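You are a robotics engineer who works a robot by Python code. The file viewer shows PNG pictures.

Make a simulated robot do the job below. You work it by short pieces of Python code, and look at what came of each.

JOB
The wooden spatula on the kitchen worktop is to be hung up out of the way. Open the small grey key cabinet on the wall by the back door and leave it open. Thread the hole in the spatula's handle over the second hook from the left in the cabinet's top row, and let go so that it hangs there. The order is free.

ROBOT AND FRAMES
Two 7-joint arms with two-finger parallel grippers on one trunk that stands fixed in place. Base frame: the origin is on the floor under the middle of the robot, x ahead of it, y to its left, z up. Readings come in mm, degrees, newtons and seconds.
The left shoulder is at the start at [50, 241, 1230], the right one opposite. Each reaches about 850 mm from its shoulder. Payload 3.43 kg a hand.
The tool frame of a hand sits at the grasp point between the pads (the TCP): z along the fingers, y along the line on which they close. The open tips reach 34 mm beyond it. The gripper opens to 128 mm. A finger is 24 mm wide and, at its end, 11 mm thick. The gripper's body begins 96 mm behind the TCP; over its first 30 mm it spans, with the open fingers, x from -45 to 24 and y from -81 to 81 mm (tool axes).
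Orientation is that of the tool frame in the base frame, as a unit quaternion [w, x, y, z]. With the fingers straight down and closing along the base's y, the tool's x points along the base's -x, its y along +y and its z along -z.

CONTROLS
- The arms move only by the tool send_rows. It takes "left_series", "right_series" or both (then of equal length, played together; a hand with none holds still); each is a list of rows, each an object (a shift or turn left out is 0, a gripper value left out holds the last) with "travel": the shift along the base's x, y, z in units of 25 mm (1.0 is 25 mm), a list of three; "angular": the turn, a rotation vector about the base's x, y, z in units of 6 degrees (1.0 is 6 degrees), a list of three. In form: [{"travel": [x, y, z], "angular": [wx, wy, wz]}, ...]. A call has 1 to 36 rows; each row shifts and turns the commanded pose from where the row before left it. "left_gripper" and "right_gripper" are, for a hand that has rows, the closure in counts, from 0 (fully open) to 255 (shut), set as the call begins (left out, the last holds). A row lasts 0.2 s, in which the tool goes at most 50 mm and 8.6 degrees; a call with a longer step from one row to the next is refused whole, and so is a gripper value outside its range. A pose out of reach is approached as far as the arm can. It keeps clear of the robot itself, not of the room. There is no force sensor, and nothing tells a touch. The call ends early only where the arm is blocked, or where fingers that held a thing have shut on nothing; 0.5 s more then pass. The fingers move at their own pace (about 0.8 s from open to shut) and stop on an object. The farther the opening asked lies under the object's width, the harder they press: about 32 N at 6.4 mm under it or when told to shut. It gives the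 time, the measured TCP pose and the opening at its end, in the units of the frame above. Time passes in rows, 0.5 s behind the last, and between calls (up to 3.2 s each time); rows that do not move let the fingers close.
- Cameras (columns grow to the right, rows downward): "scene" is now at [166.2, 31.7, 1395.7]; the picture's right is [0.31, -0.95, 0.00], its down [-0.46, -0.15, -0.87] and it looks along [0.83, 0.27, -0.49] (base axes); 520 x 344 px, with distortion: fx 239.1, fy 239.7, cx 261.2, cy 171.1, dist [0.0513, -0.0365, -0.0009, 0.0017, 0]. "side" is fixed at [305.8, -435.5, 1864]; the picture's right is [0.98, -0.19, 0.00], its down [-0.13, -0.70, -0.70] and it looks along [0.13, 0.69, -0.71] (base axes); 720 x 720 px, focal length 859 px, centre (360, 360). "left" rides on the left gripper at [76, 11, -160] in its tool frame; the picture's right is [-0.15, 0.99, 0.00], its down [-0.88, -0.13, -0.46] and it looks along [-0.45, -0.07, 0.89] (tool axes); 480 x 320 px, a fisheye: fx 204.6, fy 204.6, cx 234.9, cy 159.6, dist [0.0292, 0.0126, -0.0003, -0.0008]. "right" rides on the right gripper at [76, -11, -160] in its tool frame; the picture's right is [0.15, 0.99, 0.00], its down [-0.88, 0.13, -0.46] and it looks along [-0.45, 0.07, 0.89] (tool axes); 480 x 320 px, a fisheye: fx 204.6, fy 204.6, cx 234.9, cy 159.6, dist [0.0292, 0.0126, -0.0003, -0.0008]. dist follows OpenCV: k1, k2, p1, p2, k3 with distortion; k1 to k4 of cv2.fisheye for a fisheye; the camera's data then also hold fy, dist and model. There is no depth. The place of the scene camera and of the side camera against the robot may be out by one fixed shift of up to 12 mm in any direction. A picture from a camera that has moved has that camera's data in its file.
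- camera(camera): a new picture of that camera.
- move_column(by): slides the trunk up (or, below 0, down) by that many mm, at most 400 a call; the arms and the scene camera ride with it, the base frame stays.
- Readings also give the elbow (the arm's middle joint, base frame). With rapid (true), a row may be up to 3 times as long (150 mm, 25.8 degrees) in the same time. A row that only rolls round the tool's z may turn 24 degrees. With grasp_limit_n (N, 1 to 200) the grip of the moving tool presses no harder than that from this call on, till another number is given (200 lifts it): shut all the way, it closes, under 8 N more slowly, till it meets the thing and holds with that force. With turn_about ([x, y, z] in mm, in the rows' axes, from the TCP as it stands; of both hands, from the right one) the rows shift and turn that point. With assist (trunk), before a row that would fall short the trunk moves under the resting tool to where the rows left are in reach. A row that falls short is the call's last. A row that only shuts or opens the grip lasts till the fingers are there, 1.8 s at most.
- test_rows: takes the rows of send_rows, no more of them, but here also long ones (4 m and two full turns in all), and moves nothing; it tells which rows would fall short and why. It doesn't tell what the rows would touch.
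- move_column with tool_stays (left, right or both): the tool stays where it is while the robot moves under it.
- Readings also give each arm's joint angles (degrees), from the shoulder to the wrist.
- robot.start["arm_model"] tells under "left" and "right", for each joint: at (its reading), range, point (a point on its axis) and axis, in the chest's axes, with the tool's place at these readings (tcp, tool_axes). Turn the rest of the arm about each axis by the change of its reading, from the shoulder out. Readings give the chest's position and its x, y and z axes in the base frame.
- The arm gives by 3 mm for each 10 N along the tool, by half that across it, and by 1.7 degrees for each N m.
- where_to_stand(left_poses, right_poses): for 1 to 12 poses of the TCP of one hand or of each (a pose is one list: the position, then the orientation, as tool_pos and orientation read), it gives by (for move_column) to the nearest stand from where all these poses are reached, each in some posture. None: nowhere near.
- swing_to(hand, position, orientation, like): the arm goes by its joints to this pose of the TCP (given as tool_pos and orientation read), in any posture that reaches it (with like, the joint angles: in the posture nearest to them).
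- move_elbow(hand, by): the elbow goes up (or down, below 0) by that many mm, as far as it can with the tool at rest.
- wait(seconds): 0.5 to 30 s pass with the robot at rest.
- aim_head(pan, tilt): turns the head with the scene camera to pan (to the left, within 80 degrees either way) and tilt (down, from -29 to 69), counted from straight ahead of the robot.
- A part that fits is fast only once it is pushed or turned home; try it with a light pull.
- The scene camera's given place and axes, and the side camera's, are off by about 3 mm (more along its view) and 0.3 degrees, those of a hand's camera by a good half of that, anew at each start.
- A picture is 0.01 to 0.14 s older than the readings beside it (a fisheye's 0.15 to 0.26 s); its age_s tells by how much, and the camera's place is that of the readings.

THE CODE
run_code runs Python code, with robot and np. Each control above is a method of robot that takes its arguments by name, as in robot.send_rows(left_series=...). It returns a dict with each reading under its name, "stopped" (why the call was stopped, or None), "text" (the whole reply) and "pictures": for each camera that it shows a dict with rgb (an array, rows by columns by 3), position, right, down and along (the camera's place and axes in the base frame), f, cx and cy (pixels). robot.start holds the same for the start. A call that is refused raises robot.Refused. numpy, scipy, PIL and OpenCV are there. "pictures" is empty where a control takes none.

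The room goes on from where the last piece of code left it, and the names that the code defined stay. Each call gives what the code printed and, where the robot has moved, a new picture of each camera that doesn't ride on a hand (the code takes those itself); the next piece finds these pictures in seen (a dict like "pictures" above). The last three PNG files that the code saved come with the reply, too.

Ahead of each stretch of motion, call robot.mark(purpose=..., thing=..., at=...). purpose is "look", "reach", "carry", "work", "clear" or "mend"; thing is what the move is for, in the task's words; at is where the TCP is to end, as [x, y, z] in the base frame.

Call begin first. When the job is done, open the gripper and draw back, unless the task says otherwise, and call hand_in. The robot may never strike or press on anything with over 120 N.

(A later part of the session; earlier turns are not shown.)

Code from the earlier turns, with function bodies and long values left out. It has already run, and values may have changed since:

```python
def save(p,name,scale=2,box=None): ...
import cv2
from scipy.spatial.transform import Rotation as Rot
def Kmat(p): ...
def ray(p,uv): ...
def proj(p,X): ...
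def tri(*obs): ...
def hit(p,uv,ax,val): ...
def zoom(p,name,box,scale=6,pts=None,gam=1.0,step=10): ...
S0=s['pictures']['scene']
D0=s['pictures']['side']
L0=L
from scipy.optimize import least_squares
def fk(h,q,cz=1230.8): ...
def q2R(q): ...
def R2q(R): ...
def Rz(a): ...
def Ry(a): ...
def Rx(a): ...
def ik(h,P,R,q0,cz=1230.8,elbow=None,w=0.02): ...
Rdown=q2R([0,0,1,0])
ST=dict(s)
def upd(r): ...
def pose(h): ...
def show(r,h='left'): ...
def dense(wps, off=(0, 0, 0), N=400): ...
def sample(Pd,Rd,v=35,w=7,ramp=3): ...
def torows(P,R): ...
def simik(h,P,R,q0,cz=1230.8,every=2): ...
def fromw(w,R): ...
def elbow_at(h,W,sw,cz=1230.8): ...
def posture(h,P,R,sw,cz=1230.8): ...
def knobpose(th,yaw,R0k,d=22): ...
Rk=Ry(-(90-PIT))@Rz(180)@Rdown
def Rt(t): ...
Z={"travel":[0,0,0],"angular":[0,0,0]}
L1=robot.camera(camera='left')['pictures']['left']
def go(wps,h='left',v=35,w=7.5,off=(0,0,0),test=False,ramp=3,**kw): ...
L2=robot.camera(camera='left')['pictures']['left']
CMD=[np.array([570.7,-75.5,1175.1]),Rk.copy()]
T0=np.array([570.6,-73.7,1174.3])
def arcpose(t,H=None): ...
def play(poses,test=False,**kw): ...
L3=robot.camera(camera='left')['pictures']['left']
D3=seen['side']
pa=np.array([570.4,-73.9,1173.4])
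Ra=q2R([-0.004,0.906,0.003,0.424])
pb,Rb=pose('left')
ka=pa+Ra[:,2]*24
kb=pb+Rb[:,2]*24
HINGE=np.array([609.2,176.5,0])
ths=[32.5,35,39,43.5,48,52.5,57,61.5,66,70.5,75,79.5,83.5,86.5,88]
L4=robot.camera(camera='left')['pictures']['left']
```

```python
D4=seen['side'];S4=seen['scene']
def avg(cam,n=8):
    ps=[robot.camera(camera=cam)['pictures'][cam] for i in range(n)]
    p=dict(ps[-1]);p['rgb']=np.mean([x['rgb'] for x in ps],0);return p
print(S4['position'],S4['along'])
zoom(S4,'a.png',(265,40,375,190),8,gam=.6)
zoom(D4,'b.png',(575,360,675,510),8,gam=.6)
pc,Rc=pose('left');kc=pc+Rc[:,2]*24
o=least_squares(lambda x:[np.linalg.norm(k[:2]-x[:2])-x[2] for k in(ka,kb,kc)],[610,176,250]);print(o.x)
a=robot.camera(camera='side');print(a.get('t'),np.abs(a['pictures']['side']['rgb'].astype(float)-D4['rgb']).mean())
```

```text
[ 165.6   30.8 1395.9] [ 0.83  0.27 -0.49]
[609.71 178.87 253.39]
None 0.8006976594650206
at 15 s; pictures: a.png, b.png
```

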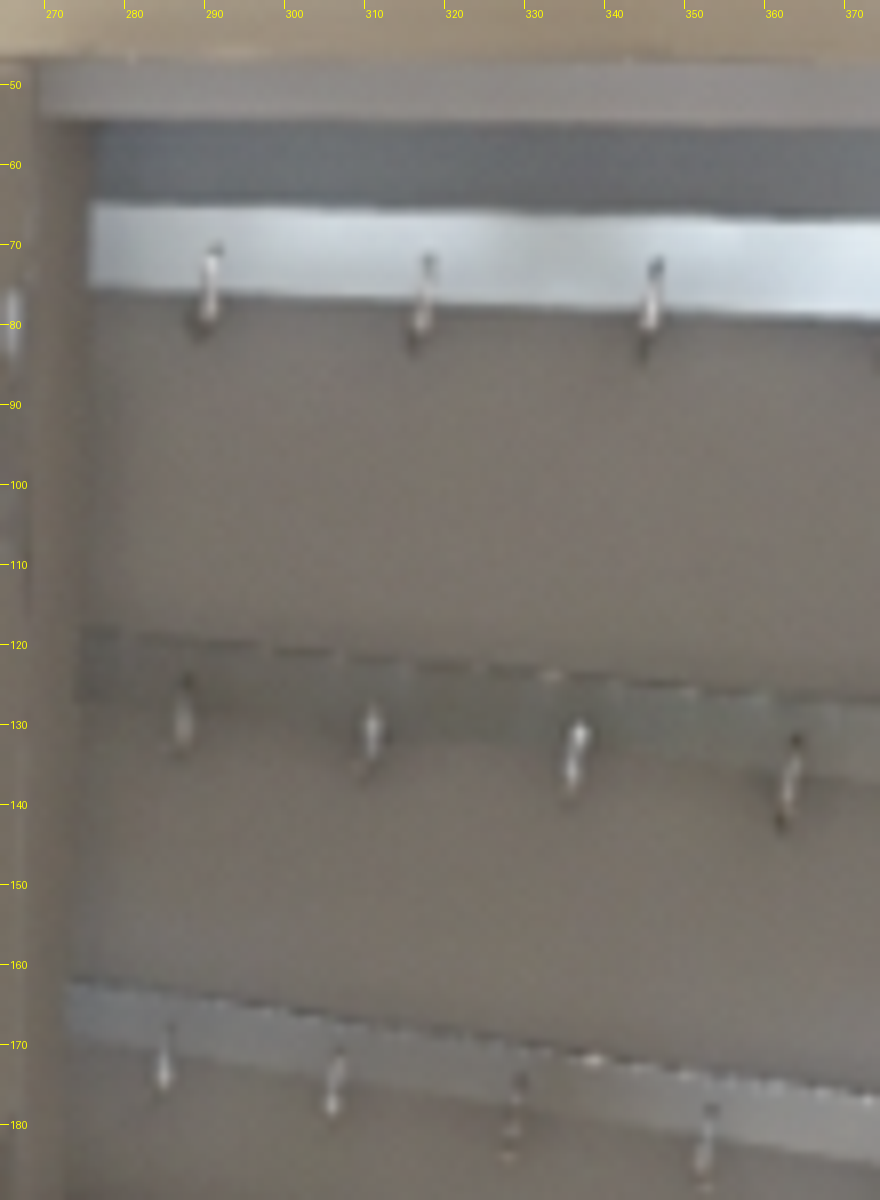

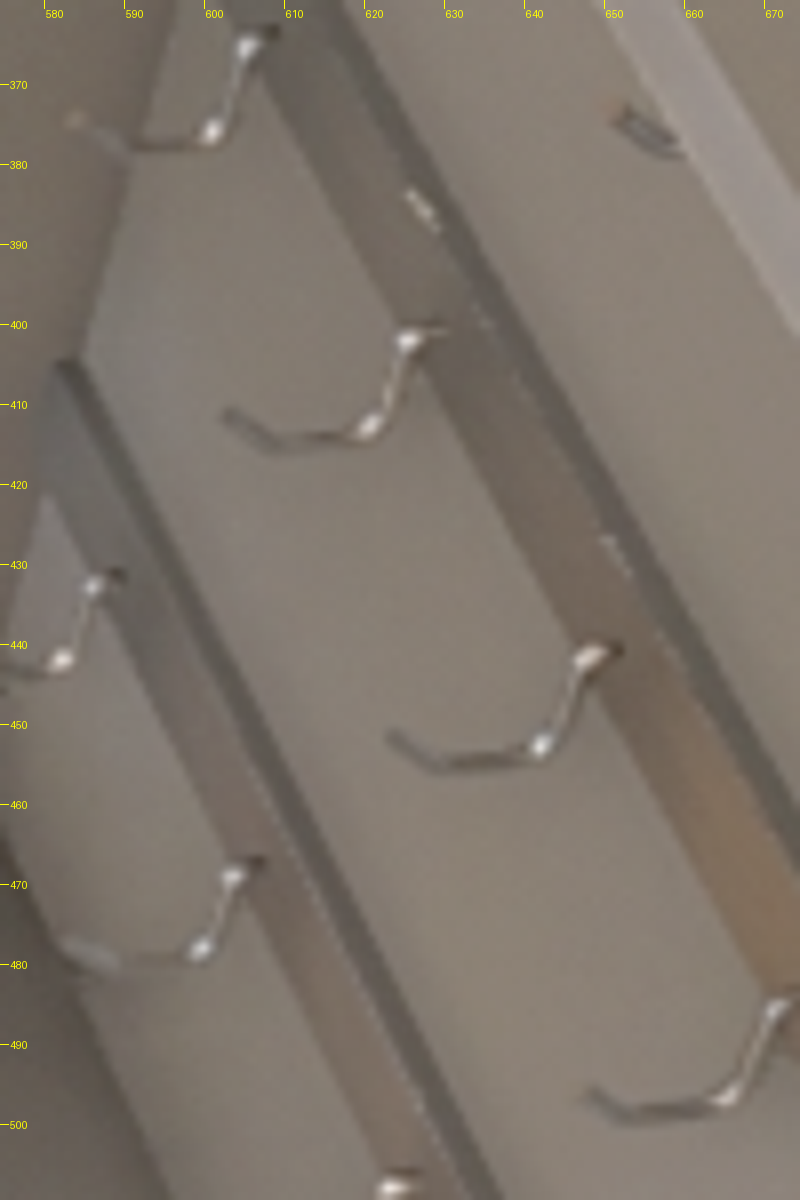

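```python
def cor(p,du,dv):
    q=dict(p);q['cx']=p['cx']+du;q['cy']=p['cy']+dv;return q
D4c=cor(D4,0,3.5)
for n,a,b in [('r2c1',(288,124.5),(608.5,363.5)),('r2c2',(311.5,127),(629.5,400.5)),('r2c3',(337.3,129.3),(652,440.5)),('r2c4',(364.2,131.8),(676,484)),('r3c1',(285.7,168),(589.5,431.3)),('r3c2',(307,171),(607,467.3))]:
    print(n,*tri((S4,a),(D4c,b)))
yh=81
for uv in [(629.5,400.5),(625.5,402),(621,413.5),(609,415.3),(603,411.3),(627,333),(583,477.5)]: print(uv,hit(D4c,uv,1,yh))
print(hit(S4,(318.3,71.7),0,688))
zoom(D3,'a.png',(280,300,480,385),6,gam=.7)
zoom(D3,'b.png',(285,345,335,380),20,gam=.7)
```

```text
r2c1 [ 679.25  135.74 1224.77] [0.7, 0.7]
r2c2 [ 680.49   83.58 1223.75] [0.8, 0.8]
r2c3 [ 680.32   29.86 1224.39] [0.5, 0.5]
r2c4 [ 680.14  -22.79 1224.53] [0.5, 0.5]
r3c1 [ 680.69  135.9  1113.78] [0.3, 0.3]
r3c2 [ 680.18   83.3  1114.49] [0.4, 0.4]
(629.5, 400.5) [ 678.95   81.   1225.62]
(625.5, 402) [ 675.03   81.   1224.19]
(621, 413.5) [ 674.21   81.   1206.93]
(609, 415.3) [ 661.3    81.   1206.92]
(603, 411.3) [ 653.19   81.   1214.77]
(627, 333) [ 653.37   81.   1323.06]
(583, 477.5) [ 653.36   81.   1105.08]
[ 688.     83.68 1334.61]
at 15 s; pictures: a.png, b.png
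```

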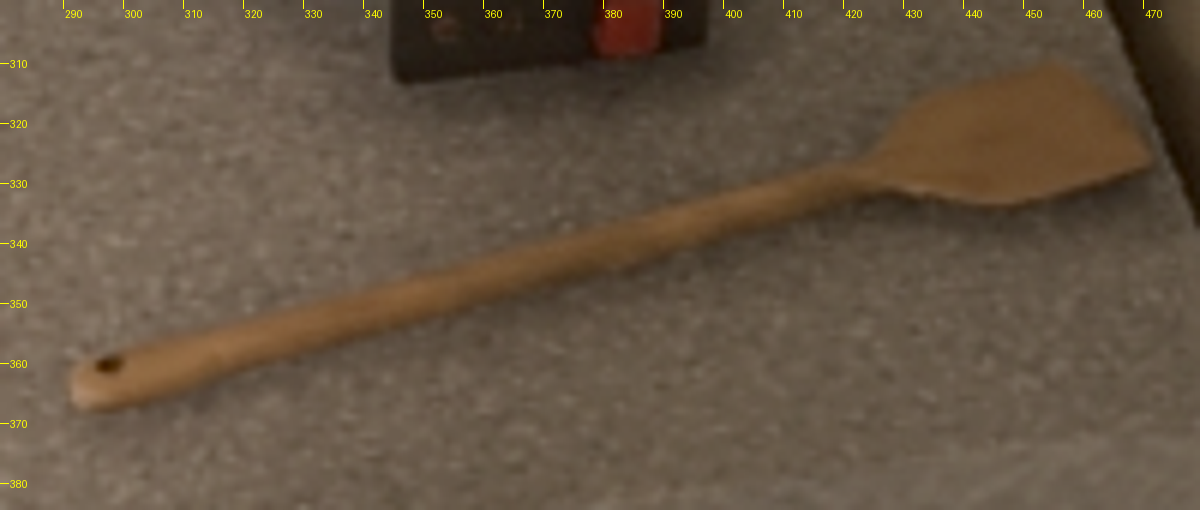

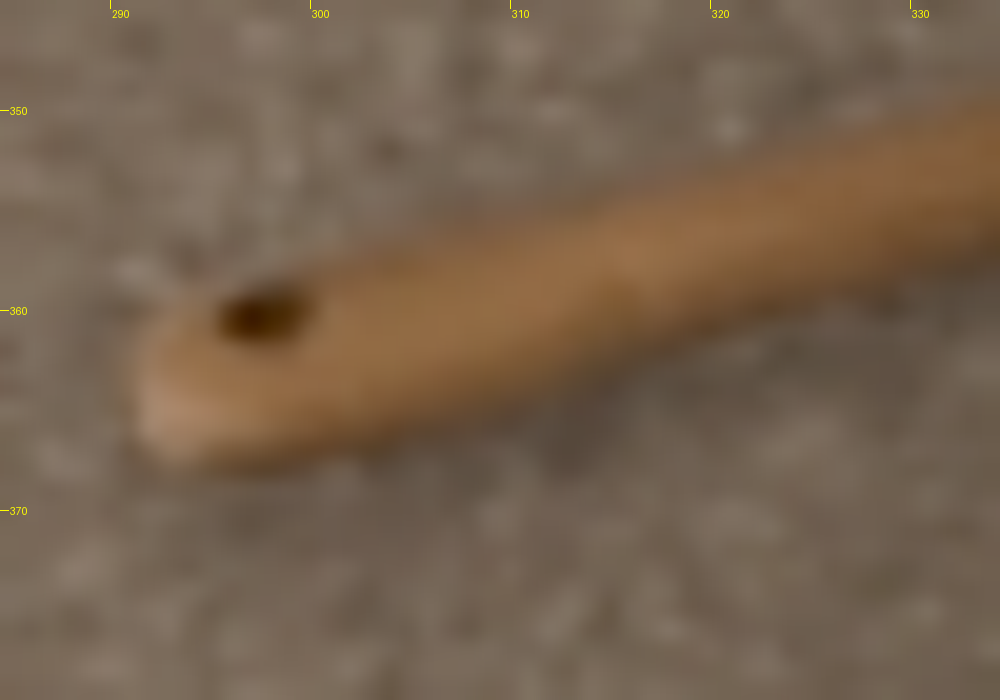

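```python
HINGE=np.array([609.7,178.7,0])
def arcrel(ds):
    p,R_=pose('left');CMD[:]=[p,R_]
    return [(HINGE+Rz(-d)@(p-HINGE),Rz(-d)@R_) for d in ds]
ps=arcrel([1.2,3.5,6.5,9.5,12,13.5]);play(ps,test=True)
r=play(ps,grasp_limit_n=11)
L5=robot.camera(camera='left')['pictures']['left'];save(L5,'l.png')
```

```text
every row is in reach
stopped None t 16.5
{'left_tool_pos': [370.2, 263.8, 1175.1], 'left_orientation': [-0.33, -0.573, 0.7, -0.268], 'left_finger_gap': 34.3, 'left_joint angles': [127.9, 76.8, -116.9, 100.8, -30.8, 87.0, -76.1], 'left_elbow': [123.0, 537.0, 1275.7], "left joints allow a turn about the tool's z of": [100.0, -250.0]} [-0.4, -0.3, 1231.0]
dev [1.54 1.93 0.9 ] tool [-0.71 -1.11 -2.28] rot [ 0.04 -0.12  0.28]
at 16 s; pictures: scene, side, l.png
```

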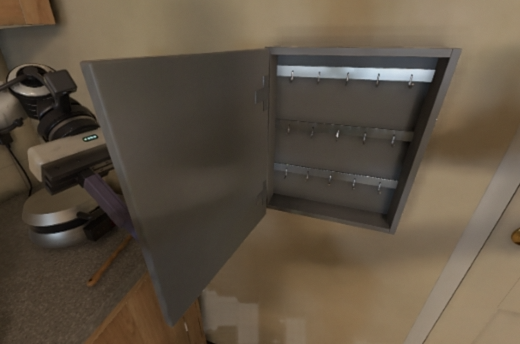

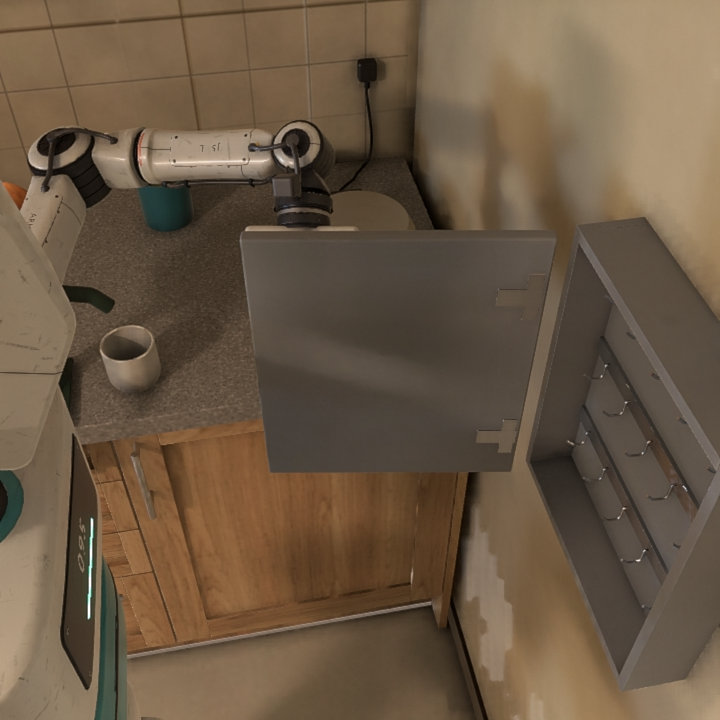

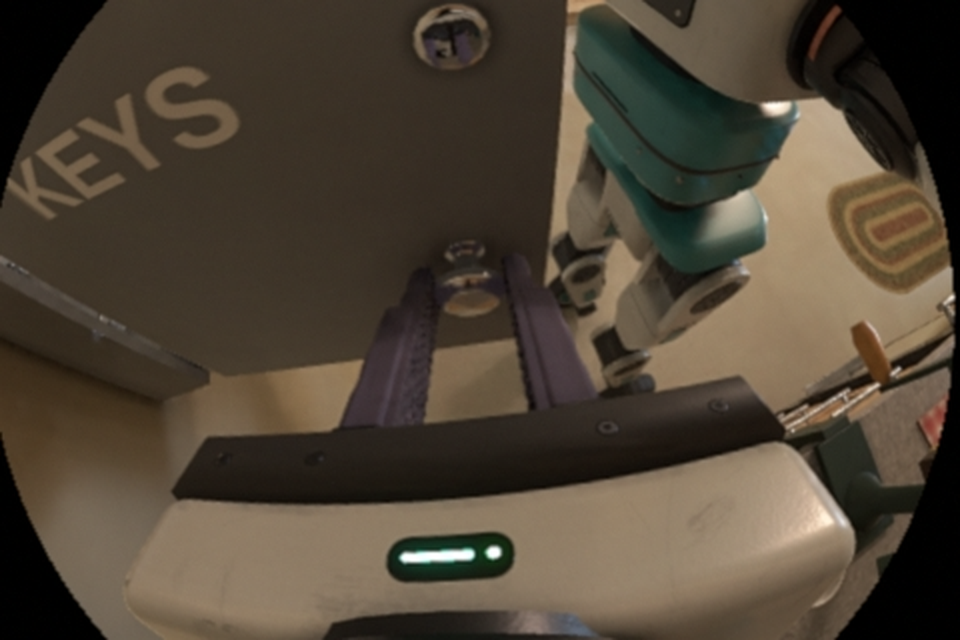

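```python
ps=arcrel([1.2,3.2,5.5,8,10.3,12,13]);play(ps,test=True)
r=play(ps)
L6=robot.camera(camera='left')['pictures']['left'];save(L6,'l.png')
```

```text
every row is in reach
stopped stopped in row 7 (left hand): the held thing left the tool; the commanded pose is now the measured one t 18.7
{'left_tool_pos': [397.1, 315.2, 1175.2], 'left_orientation': [-0.358, -0.49, 0.76, -0.231], 'left_finger_gap': 22.6, 'left_joint angles': [122.9, 65.9, -118.4, 79.4, -27.6, 103.4, -95.5], 'left_elbow': [172.7, 517.6, 1299.7], "left joints allow a turn about the tool's z of": [80.0, -270.0]} [-0.1, -0.8, 1230.5]
dev [ 1.62 -0.29  0.1 ] tool [-0.18 -1.59 -0.38] rot [-0.18 -0.12  0.11]
at 19 s; pictures: scene, side, l.png
```

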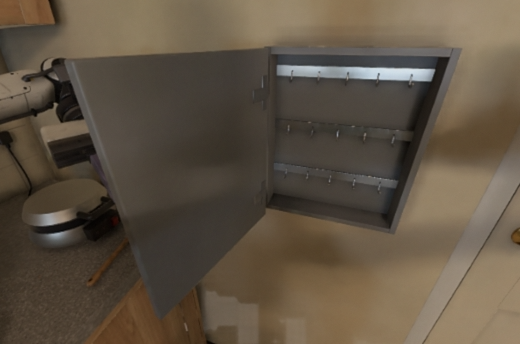

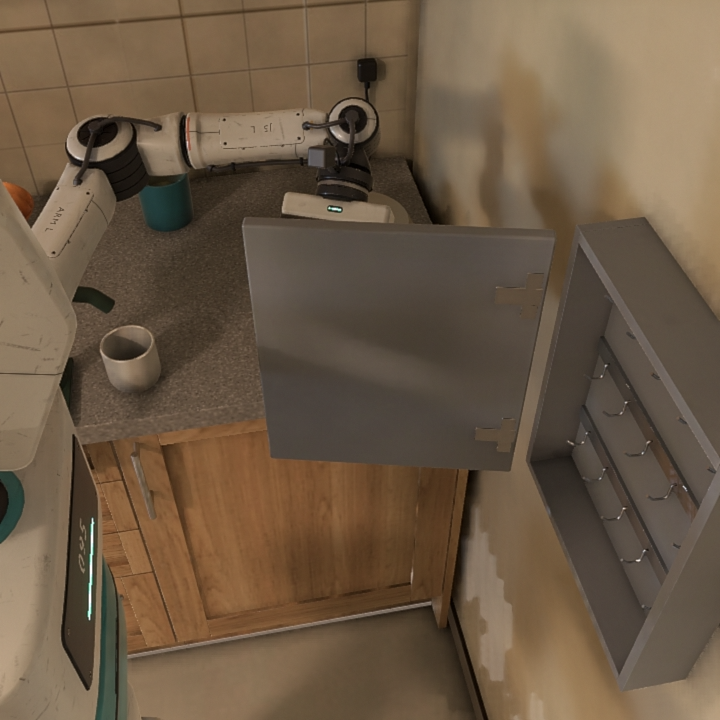

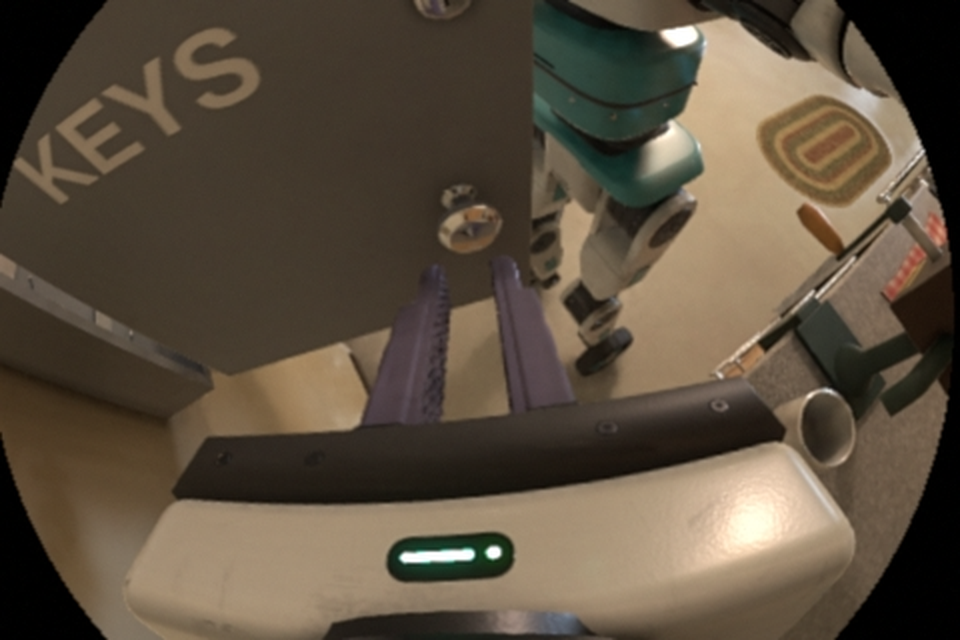

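```python
D6=cor(seen['side'],0,3.5);S6=seen['scene'];D3c=cor(D3,0,3.5)
print('door top inner',tri((S6,(72,61)),(D6,(242.5,225))),'bot',tri((S6,(161,318)),(D6,(271,457))))
L0c=cor(L0,-2.2,-.5)
print('hole',tri((S0,(90,279.3)),(D3c,(297.6,360.2))),tri((S0,(90,279.3)),(D3c,(297.6,360.2)),(L0c,(333,119.6))))
print('neck',tri((S0,(145,218)),(D3c,(423,329))))
print('tip',tri((S0,(164.5,203.5)),(D3c,(471,326))))
print('corner',tri((S0,(190,208.5)),(D3c,(491,367))))
zoom(L1,'a.png',(20,160,110,280),8,gam=.6);zoom(L2,'b.png',(20,170,110,290),8,gam=.6)
Rg=Rz(7.7)@Rdown
P,Rr=go([((458,517,1005),Rg)],off=(0,0,-236),test=True);q=simik('left',P,Rr,ST['left_joint angles'])
```

```text
door top inner (array([ 320.18,  239.44, 1377.1 ]), [1.3, 1.3]) bot (array([ 322.44,  244.48, 1017.78]), [0.8, 0.8])
hole (array([387.01, 510.93, 914.71]), [1.4, 1.4]) (array([387.54, 513.35, 912.46]), [1.4, 1.6, 0.3])
neck (array([595.3 , 541.14, 916.86]), [1.3, 1.3])
tip (array([672.79, 531.63, 918.1 ]), [0.9, 0.9])
corner (array([679.13, 440.36, 914.38]), [1.3, 1.3])
13 every row is in reach
0 [ 397.  315. 1175.] [ 123.   66. -118.   80.  -28.  103.  -95.] el [ 175.  518. 1299.] wr [ 472.  481. 1325.] 0.0
2 [ 393.  333. 1154.] [ 122.   67. -119.   80.  -33.  104. -102.] el [ 173.  520. 1296.] wr [ 471.  484. 1318.] 0.0
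4 [ 390.  370. 1115.] [ 121.   68. -120.   81.  -44.  105. -116.] el [ 170.  522. 1291.] wr [ 468.  491. 1302.] 0.0
6 [ 396.  409. 1079.] [ 120.   69. -121.   81.  -54.  103. -130.] el [ 166.  525. 1286.] wr [ 466.  497. 1287.] 0.0
8 [ 410.  448. 1049.] [ 119.   70. -122.   81.  -64.   98. -144.] el [ 164.  527. 1281.] wr [ 463.  504. 1272.] 0.0
10 [ 431.  484. 1024.] [ 118.   71. -122.   81.  -73.   92. -155.] el [ 161.  528. 1277.] wr [ 461.  510. 1256.] 0.0
12 [ 453.  512. 1008.] [ 116.   71. -123.   81.  -79.   85. -164.] el [ 160.  530. 1273.] wr [ 458.  516. 1244.] 0.0
13 [ 458.  517. 1005.] [ 116.   71. -123.   80.  -81.   83. -166.] el [ 159.  530. 1272.] wr [ 458.  517. 1241.] 0.0
at 20 s; pictures: scene, side, a.png, b.png
```

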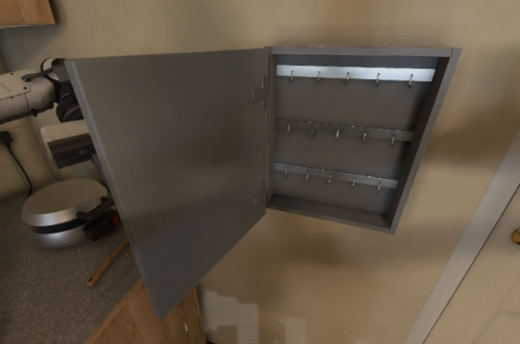

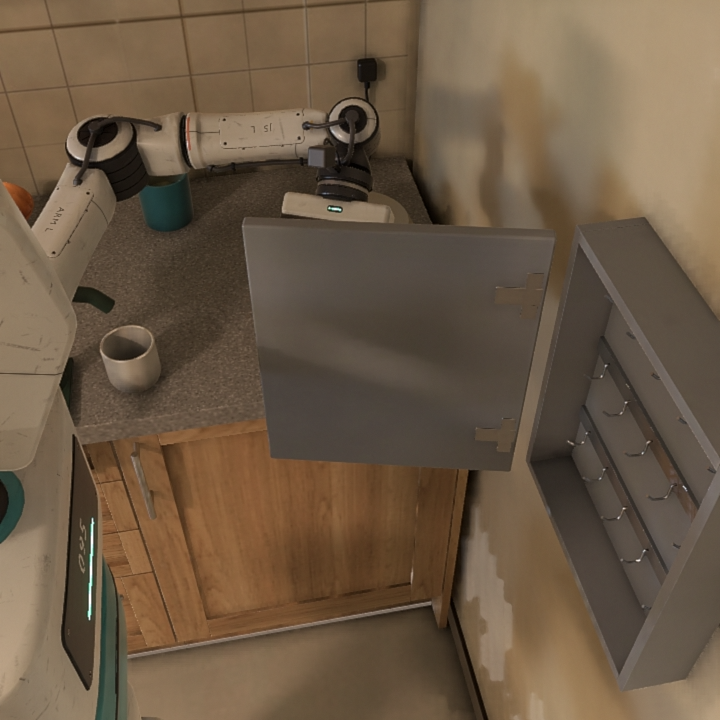

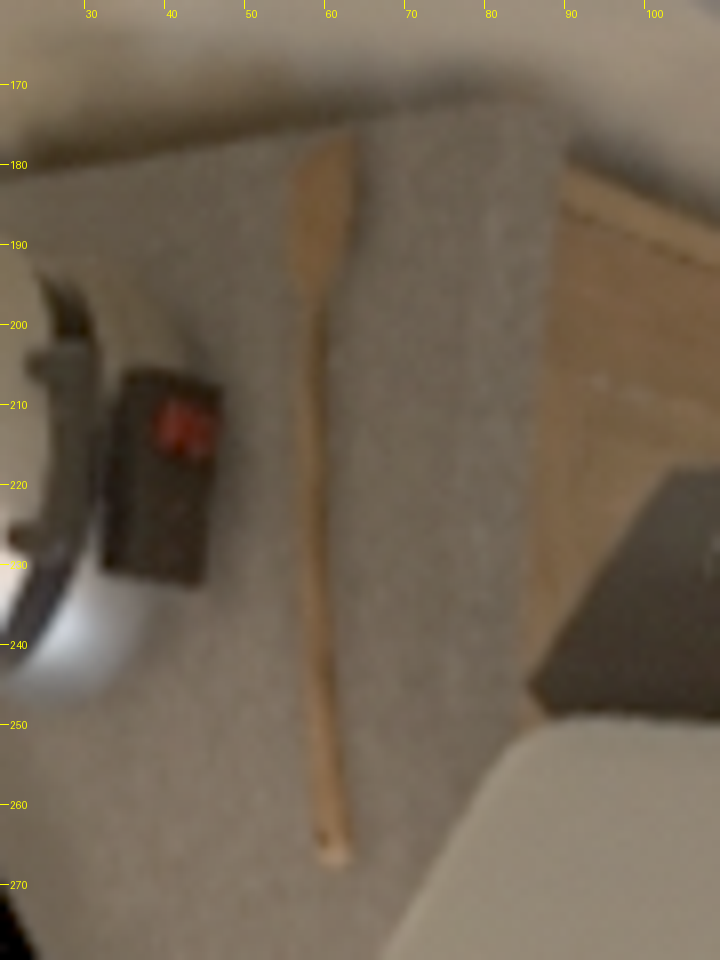

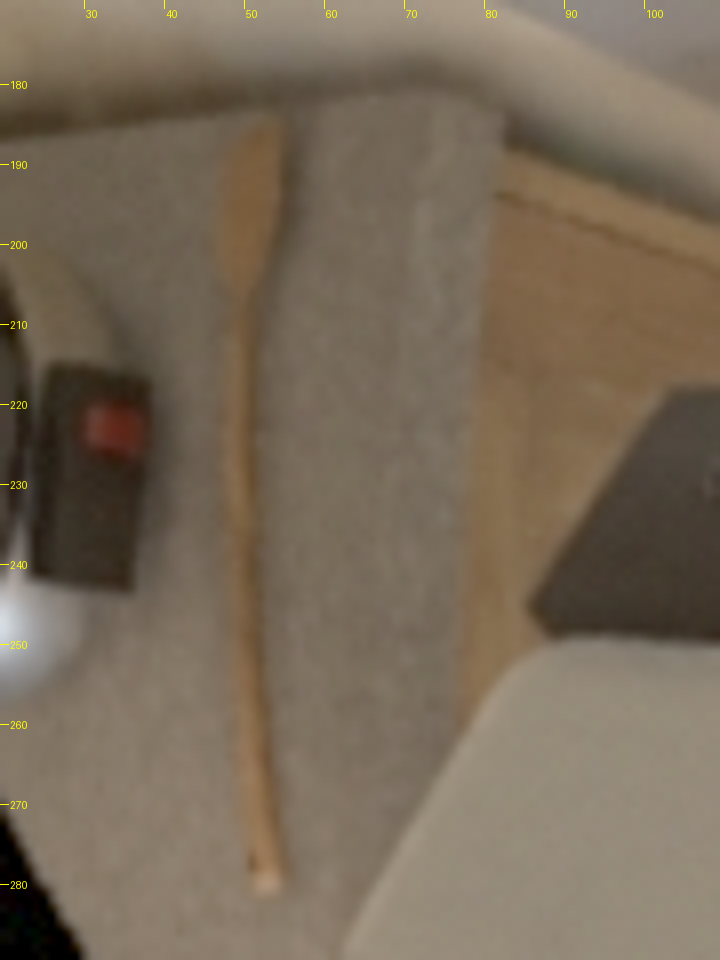

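```python
Rg=Rz(8.2)@Rdown
robot.mark(purpose="reach",thing="wooden spatula",at=[460,520,942])
r=go([((460,520,1005),Rg)],off=(0,0,-236),left_gripper=160,grasp_limit_n=200)
L7=robot.camera(camera='left')['pictures']['left'];save(L7,'l.png')
zoom(L7,'a.png',(180,30,280,210),6,gam=.7)
```

```text
stopped None t 22.5
{'left_tool_pos': [459.0, 519.6, 1005.5], 'left_orientation': [0.0, -0.073, 0.997, 0.001], 'left_finger_gap': 48.2, 'left_joint angles': [113.2, 71.3, -119.2, 79.1, -81.6, 84.5, -166.1], 'left_elbow': [160.7, 528.3, 1263.6], "left joints allow a turn about the tool's z of": [0.0, -340.0]} [0.9, 1.2, 1230.8]
at 23 s; pictures: scene, side, l.png, a.png
```

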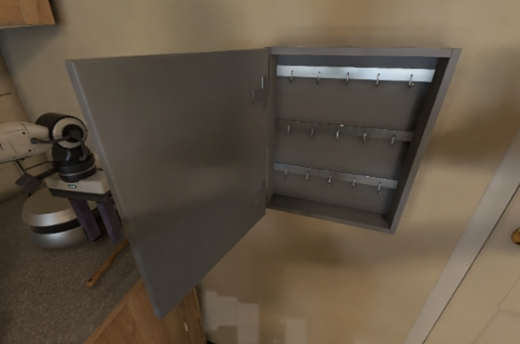

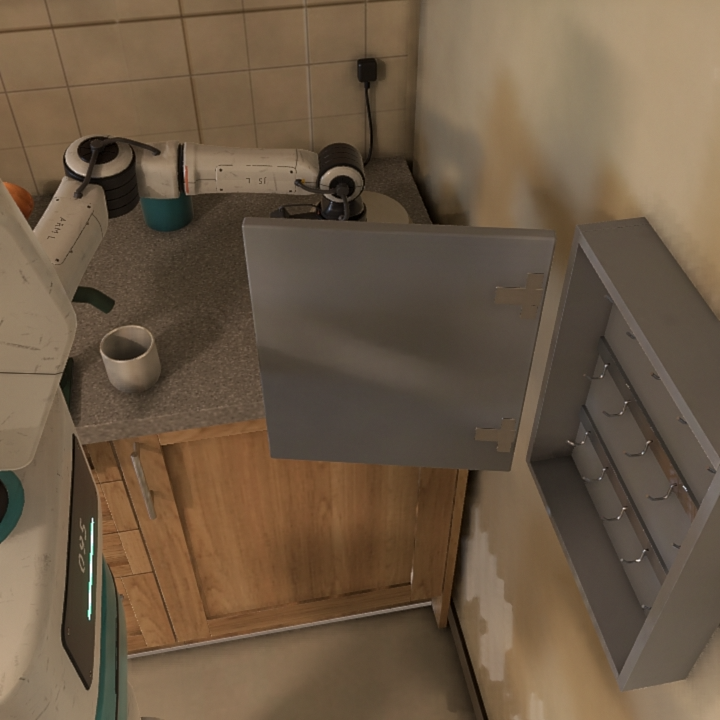

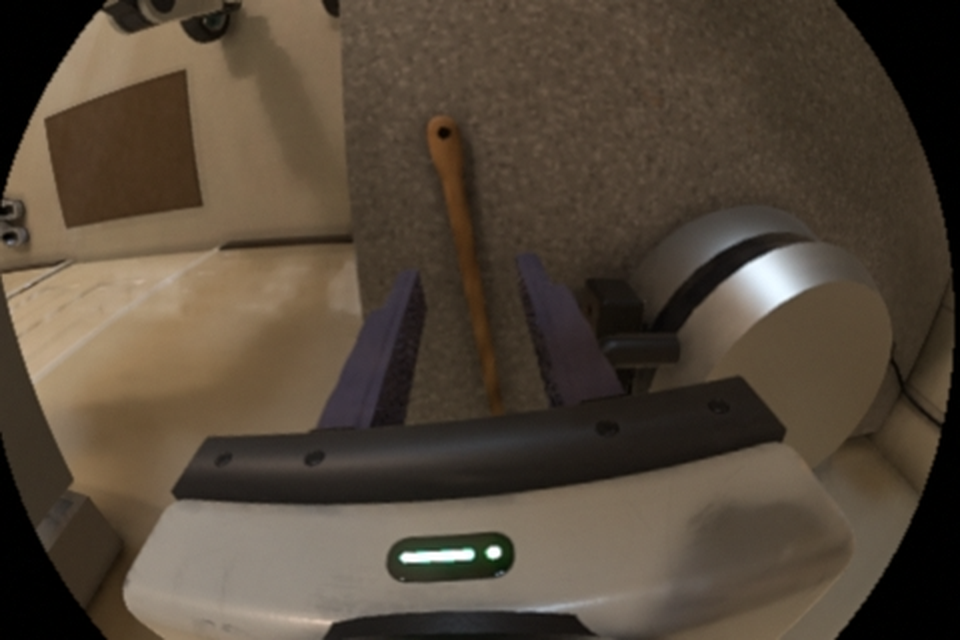

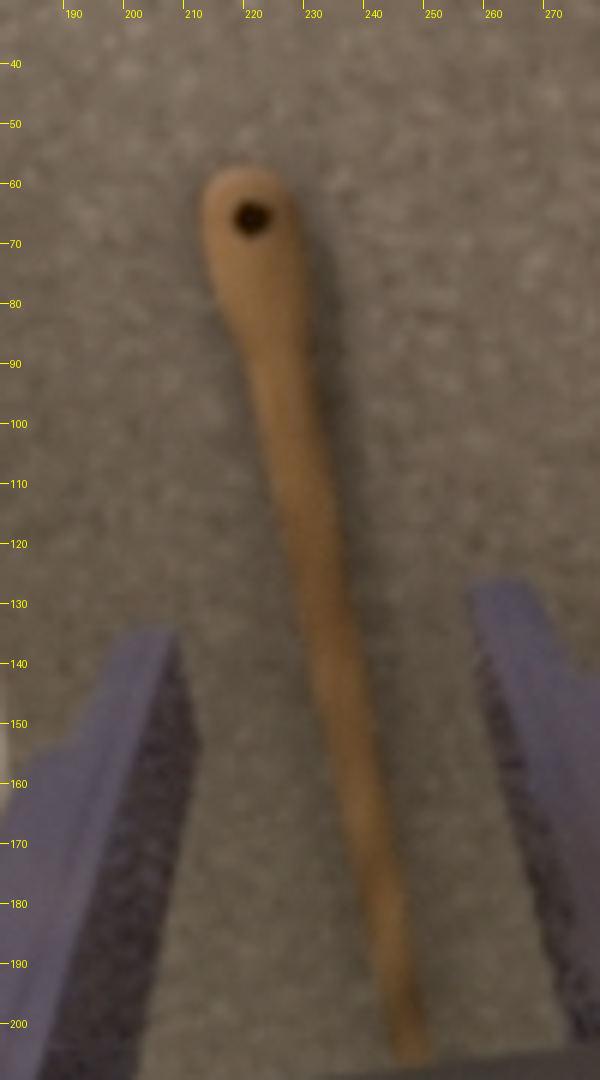

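```python
S7=seen['scene'];p7,R7=pose('left')
tips=[p7+R7@np.array([x,y,34]) for x in(-11,11) for y in(-24.1,24.1)]
zoom(S7,'a.png',(70,200,140,295),11,gam=.5,pts=proj(S7,tips))
zoom(L7,'b.png',(190,115,280,170),11,gam=.5,pts=proj(L7,tips))
def shift(p,d):
    q=dict(p);q['position']=p['position']+d[0]*p['right']+d[1]*p['down']+d[2]*p['along'];return q
L7c=shift(L7,(1.8,0.4,0))
h7=(221.5,65.8)
for nm,o in [('S',(S0,(90,279.3))),('Dc',(D3c,(297.6,360.2))),('D',(D3,(297.6,360.2))),('L0',(shift(L0,(1.8,.4,0)),(333,119.6))),('L1',(shift(L1,(1.8,.4,0)),(59.8,264.2))),('L2',(shift(L2,(1.8,.4,0)),(51.3,277.5)))]:
    print(nm,tri((L7c,h7),o))
for uv in [(226.5,100),(231.3,120),(235,140),(239,160),(243.7,180),(247.5,200)]: print(hit(L7c,uv,2,912))
```

```text
S (array([386.02, 507.4 , 919.85]), [1.0, 1.0])
Dc (array([386.87, 506.84, 916.84]), [0.1, 0.1])
D (array([386.71, 506.42, 909.58]), [0.4, 0.4])
L0 (array([386.44, 506.9 , 911.6 ]), [0.7, 0.7])
L1 (array([385.71, 506.51, 914.15]), [1.3, 1.3])
L2 (array([385.35, 506.42, 915.41]), [1.7, 1.7])
[429.48 512.02 912.  ]
[455.55 517.79 912.  ]
[483.18 522.49 912.  ]
[513.09 528.02 912.  ]
[546.2  535.22 912.  ]
[583.75 542.   912.  ]
at 23 s; pictures: a.png, b.png
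```

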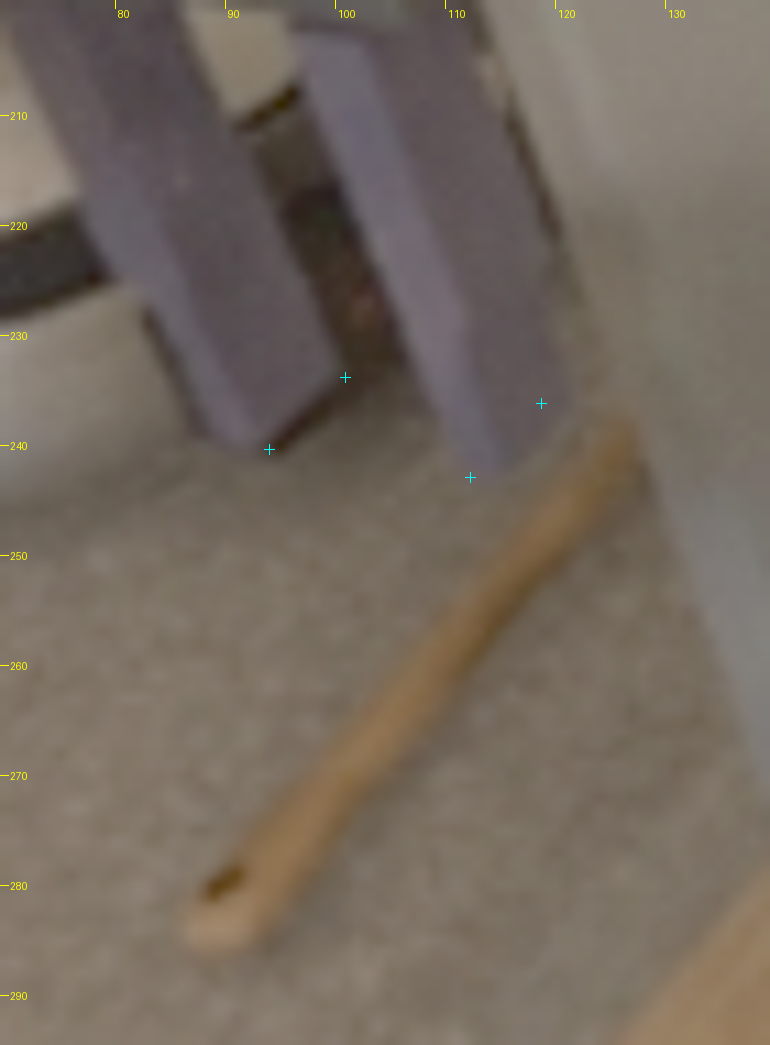

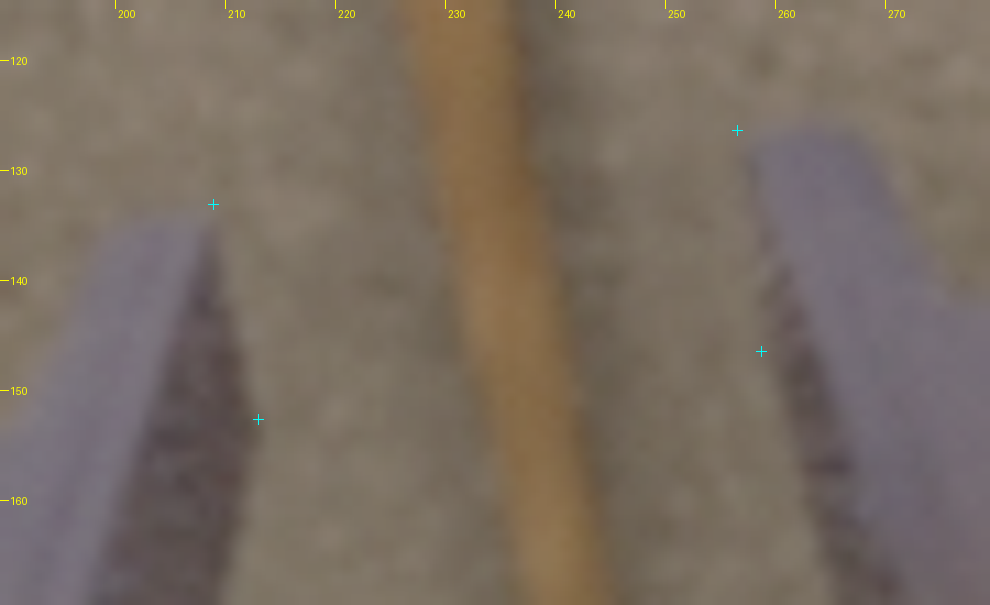

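```python
recs=[(L0,[242.4,186.1,1387.4],[0,0,1,0]),(L1,[528.1,-75.5,1209.6],[0,0.906,-0.001,0.422]),(L2,[570.4,-73.9,1173.4],[-0.004,0.906,0.003,0.424]),(L3,[447.3,-18.4,1175.1],[0.114,0.873,-0.238,0.41]),(L4,[355.9,203.3,1174.2],[0.298,0.65,-0.629,0.304]),(L5,[370.2,263.8,1175.1],[-0.33,-0.573,0.7,-0.268]),(L6,[397.1,315.2,1175.2],[-0.358,-0.49,0.76,-0.231]),(L7,[459,519.6,1005.5],[0,-0.073,0.997,0.001])]
with np.printoptions(precision=4):
  for c,p_,q_ in recs:
    R_=q2R(q_);print(R_.T@(c['position']-p_),R_.T@c['along'],R_.T@c['right'],proj(c,p_+R_@np.array([11,0,34])))
print([k for k in robot.camera(camera='left')])
```

```text
[  75.3   11.5 -159.9] [-0.4507 -0.0659  0.8903] [-0.1445  0.9895  0.0001] [[232.8227 129.2723]]
[  76.8173    9.895  -158.9959] [-0.451  -0.0663  0.8901] [-0.1448  0.9895  0.0003] [[234.705  130.7067]]
[  79.1972    9.7006 -159.5832] [-0.4532 -0.064   0.8892] [-0.146   0.9892 -0.003 ] [[234.6761 132.2926]]
[  75.8311   11.0313 -157.8181] [-0.4506 -0.0667  0.8903] [-0.1476  0.9891 -0.0005] [[233.4424 130.3888]]
[  76.1136   10.7031 -160.9774] [-0.4523 -0.067   0.8893] [-0.1465  0.9892  0.0001] [[233.8638 129.1601]]
[  74.4111   13.1712 -161.1929] [-0.4512 -0.0689  0.8897] [-0.1457  0.9894  0.0026] [[231.6156 128.0436]]
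[  77.3604   10.4694 -159.341 ] [-0.4536 -0.0667  0.8887] [-0.1483  0.9889 -0.0016] [[234.0789 130.562 ]]
[  75.5036   11.8429 -159.7877] [-0.4502 -0.0663  0.8904] [-0.147   0.9891 -0.0007] [[232.5238 129.6536]]
['stopped', 'text', 'taken', 'pictures']
at 23 s; pictures: none, as the robot has not moved
```

```python
MA=np.mean([q2R(q_).T@c['along'] for c,p_,q_ in recs],0);MR=np.mean([q2R(q_).T@c['right'] for c,p_,q_ in recs],0)
MA/=np.linalg.norm(MA);MR-=MA*(MA@MR);MR/=np.linalg.norm(MR);MD=np.cross(MA,MR);MP=np.array([76.2,11,-159.8])
def handcam(c,p_,R_):
    q=dict(c);q['position']=(c['position']+p_+R_@MP)/2;return q
TOOLCAM=dict(L7);TOOLCAM.update(position=MP,right=MR,down=MD,along=MA)
L7c=handcam(L7,p7,R7)
from scipy.ndimage import gaussian_filter
def ortho(p,z,xr,yr,st=1.0):
    X,Y=np.meshgrid(np.arange(*xr,st),np.arange(*yr,st));uv=proj(p,np.stack([X.ravel(),Y.ravel(),np.full(X.size,z)],1)).astype(np.float32)
    g=np.asarray(p['rgb']).astype(np.float32).mean(2)
    o=cv2.remap(g,uv[:,0].reshape(X.shape),uv[:,1].reshape(X.shape),cv2.INTER_CUBIC)
    o=gaussian_filter(o,1.5)-gaussian_filter(o,7);return o/o.std()
for nm,o in (('Dc',D3c),('S',S0)):
    best=[]
    for z in np.arange(896,922,1.):
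        a=ortho(L7c,z,(290,365),(470,620))
        best.append(max(((a*ortho(o,z,(290+dx,365+dx),(470,620))).mean(),z,dx) for dx in range(-5,6)))
    print(nm,sorted(best)[-3:])
print(tri((L7c,h7),(S0,(90,279.3))),tri((L7c,h7),(S7,(90,279.7))),tri((L7c,h7),(D3c,(297.6,360.2))))
for uv in [h7,(226.5,100),(231.3,120),(235,140),(239,160),(243.7,180),(247.5,200)]: print(hit(L7c,uv,2,914))
```

```text
Dc [(np.float32(0.089145534), np.float64(919.0), 5), (np.float32(0.0938905), np.float64(920.0), 4), (np.float32(0.09628749), np.float64(921.0), 4)]
S [(np.float32(0.19641262), np.float64(912.0), -5), (np.float32(0.20361471), np.float64(910.0), -4), (np.float32(0.21046796), np.float64(911.0), -5)]
(array([385.21, 505.32, 921.88]), [1.1, 1.1]) (array([385.2 , 505.29, 921.27]), [1.2, 1.2]) (array([386.44, 504.7 , 919.  ]), [0.1, 0.1])
[386.38 504.41 914.  ]
[428.44 509.84 914.  ]
[454.28 515.55 914.  ]
[481.68 520.21 914.  ]
[511.33 525.7  914.  ]
[544.15 532.83 914.  ]
[581.38 539.56 914.  ]
at 23 s; pictures: none, as the robot has not moved
```

```python
Rg=Rz(10.5)@Rdown
r=go([((455.0,515.2,944.5),Rg)],v=18,ramp=2)
L8=robot.camera(camera='left')['pictures']['left'];S8=robot.camera(camera='scene')['pictures']['scene']
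zoom(L8,'a.png',(170,30,300,210),6,gam=.7);zoom(S8,'b.png',(75,215,140,295),11,gam=.5)
```

```text
stopped None t 23.9
{'left_tool_pos': [456.6, 515.8, 945.6], 'left_orientation': [-0.001, -0.09, 0.996, 0.002], 'left_finger_gap': 48.2, 'left_joint angles': [106.1, 71.1, -120.7, 80.1, -82.2, 76.0, -163.1], 'left_elbow': [167.3, 527.1, 1250.4], "left joints allow a turn about the tool's z of": [10.0, -330.0]} [0.5, 0.2, 1229.6]
at 24 s; pictures: scene, side, a.png, b.png
```

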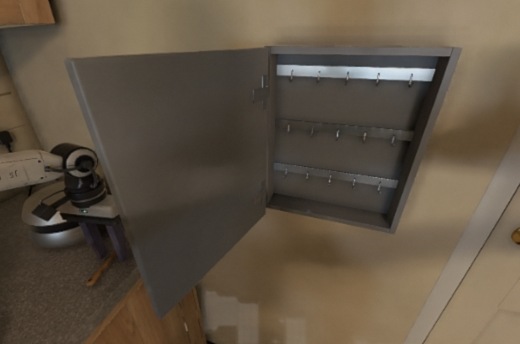

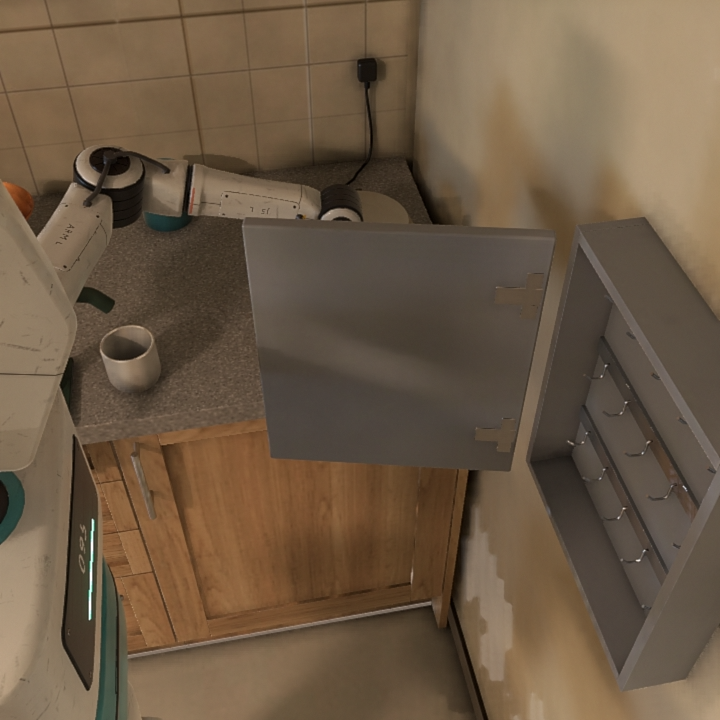

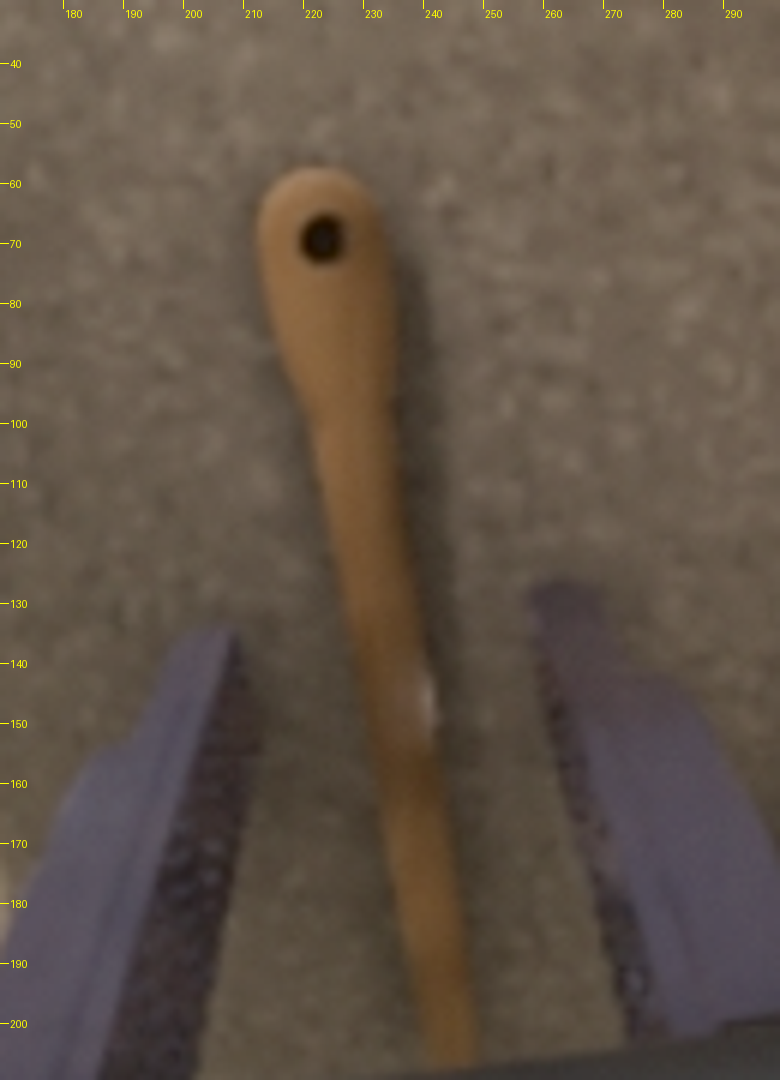

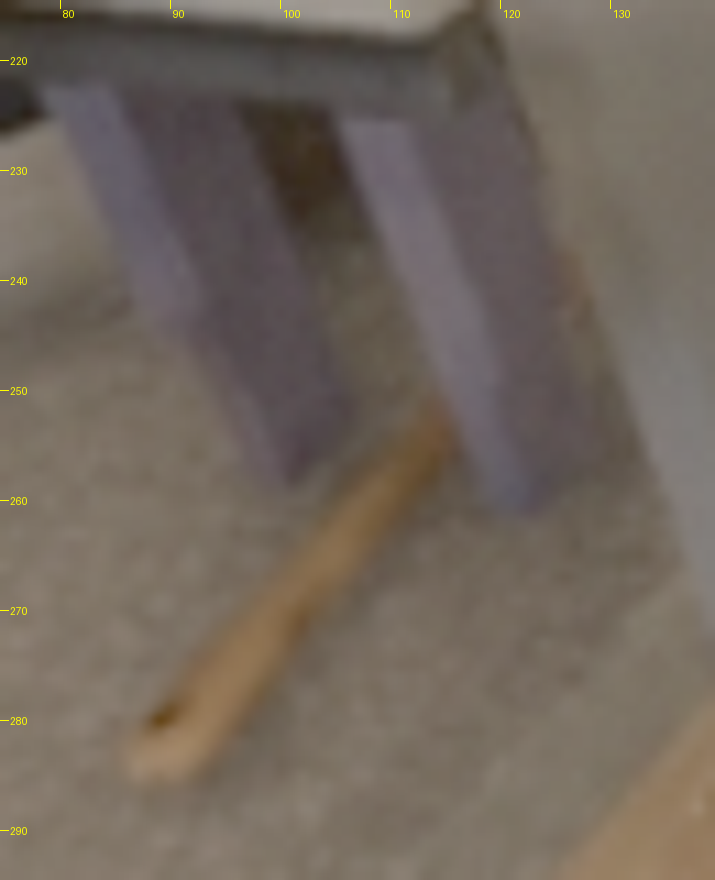

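```python
p8,R8=pose('left');L8c=handcam(L8,p8,R8)
def centre(p,v,u0,u1):
    a=np.asarray(p['rgb']).astype(float)[v,u0:u1];c=a[:,0]-a[:,2];c=c/(a.sum(1));c=np.clip(c-np.median(np.r_[c[:3],c[-3:]]),0,None);c[c<.3*c.max()]=0
    return (c*np.arange(u0,u1)).sum()/c.sum()
for v in (250,254,258,262,266):
    u0=int(109+(260-v)*.82);u=centre(S7,v,u0-9,u0+10);o,d=ray(S7,(u,v));n=R8[:,1];t=((np.array([455.3,515.4,0])-o)@n)/(d@n);print(v,u,o+t*d)
tips=[p8+R8@np.array([11,y,34]) for y in(-24.1,0,24.1)]
print(proj(S8,tips),S8['position'],S7['position'],L8['position']-R8@MP)
zoom(S8,'b.png',(90,240,135,275),22,gam=.5,pts=proj(S8,tips))
```

```text
250 118.20958273378001 [470.85 514.33 921.68]
254 114.7823345236137 [458.06 512.   921.73]
258 111.38103732413126 [445.79 509.77 921.73]
262 108.01999997105361 [434.03 507.62 921.63]
266 104.58492348709824 [422.49 505.52 921.73]
[[120.22 261.28]
 [111.16 260.21]
 [102.2  259.13]] [ 166.2   31.7 1395.2] [ 166.3   31.5 1396.3] [456.76 516.55 945.43]
at 24 s; pictures: b.png
```

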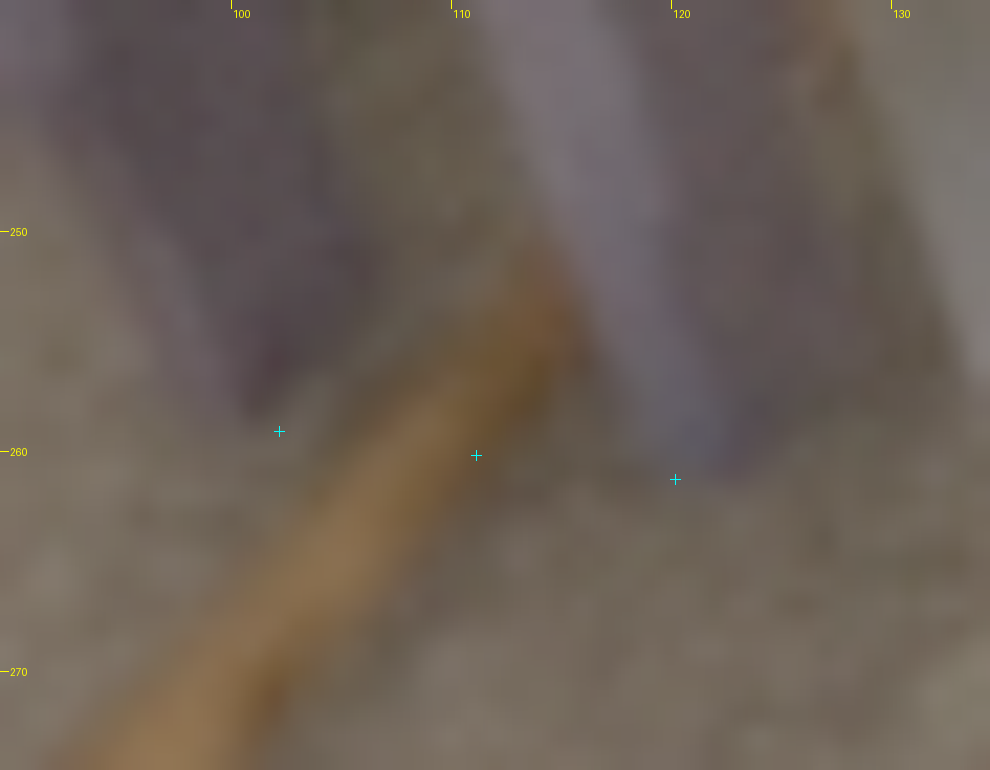

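```python
r=robot.send_rows(left_series=[{"travel":[0,0.01,-5/25],"angular":[0,0,0]}]);show(r)
L9a=robot.camera(camera='left')['pictures']['left'];S9a=robot.camera(camera='scene')['pictures']['scene'];print(L9a['position']-pose('left')[1]@MP)
r=robot.send_rows(left_series=[Z],left_gripper=255,grasp_limit_n=30);show(r)
L9=robot.camera(camera='left')['pictures']['left'];S9=robot.camera(camera='scene')['pictures']['scene']
zoom(L9,'a.png',(170,30,300,210),6,gam=.7);zoom(S9a,'b.png',(90,240,135,275),22,gam=.5);zoom(S9,'c.png',(75,215,140,295),11,gam=.5)
```

```text
stopped None t 24.5
{'left_tool_pos': [455.7, 515.6, 943.0], 'left_orientation': [0.002, -0.09, 0.996, 0.0], 'left_finger_gap': 47.9, 'left_joint angles': [105.8, 71.4, -120.5, 80.2, -82.3, 75.4, -163.2], 'left_elbow': [162.9, 529.4, 1250.0], "left joints allow a turn about the tool's z of": [10.0, -330.0]} [-1.2, -0.7, 1230.1]
[457.37 516.3  943.71]
stopped None t 26.0
{'left_tool_pos': [455.6, 515.2, 943.0], 'left_orientation': [0.001, -0.089, 0.996, 0.0], 'left_finger_gap': 10.9, 'left_joint angles': [105.7, 71.2, -120.5, 80.1, -82.2, 75.5, -163.3], 'left_elbow': [162.9, 529.4, 1250.0], "left joints allow a turn about the tool's z of": [10.0, -330.0]} [-1.3, -0.8, 1230.0]
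at 26 s; pictures: scene, side, a.png, b.png, c.png
```

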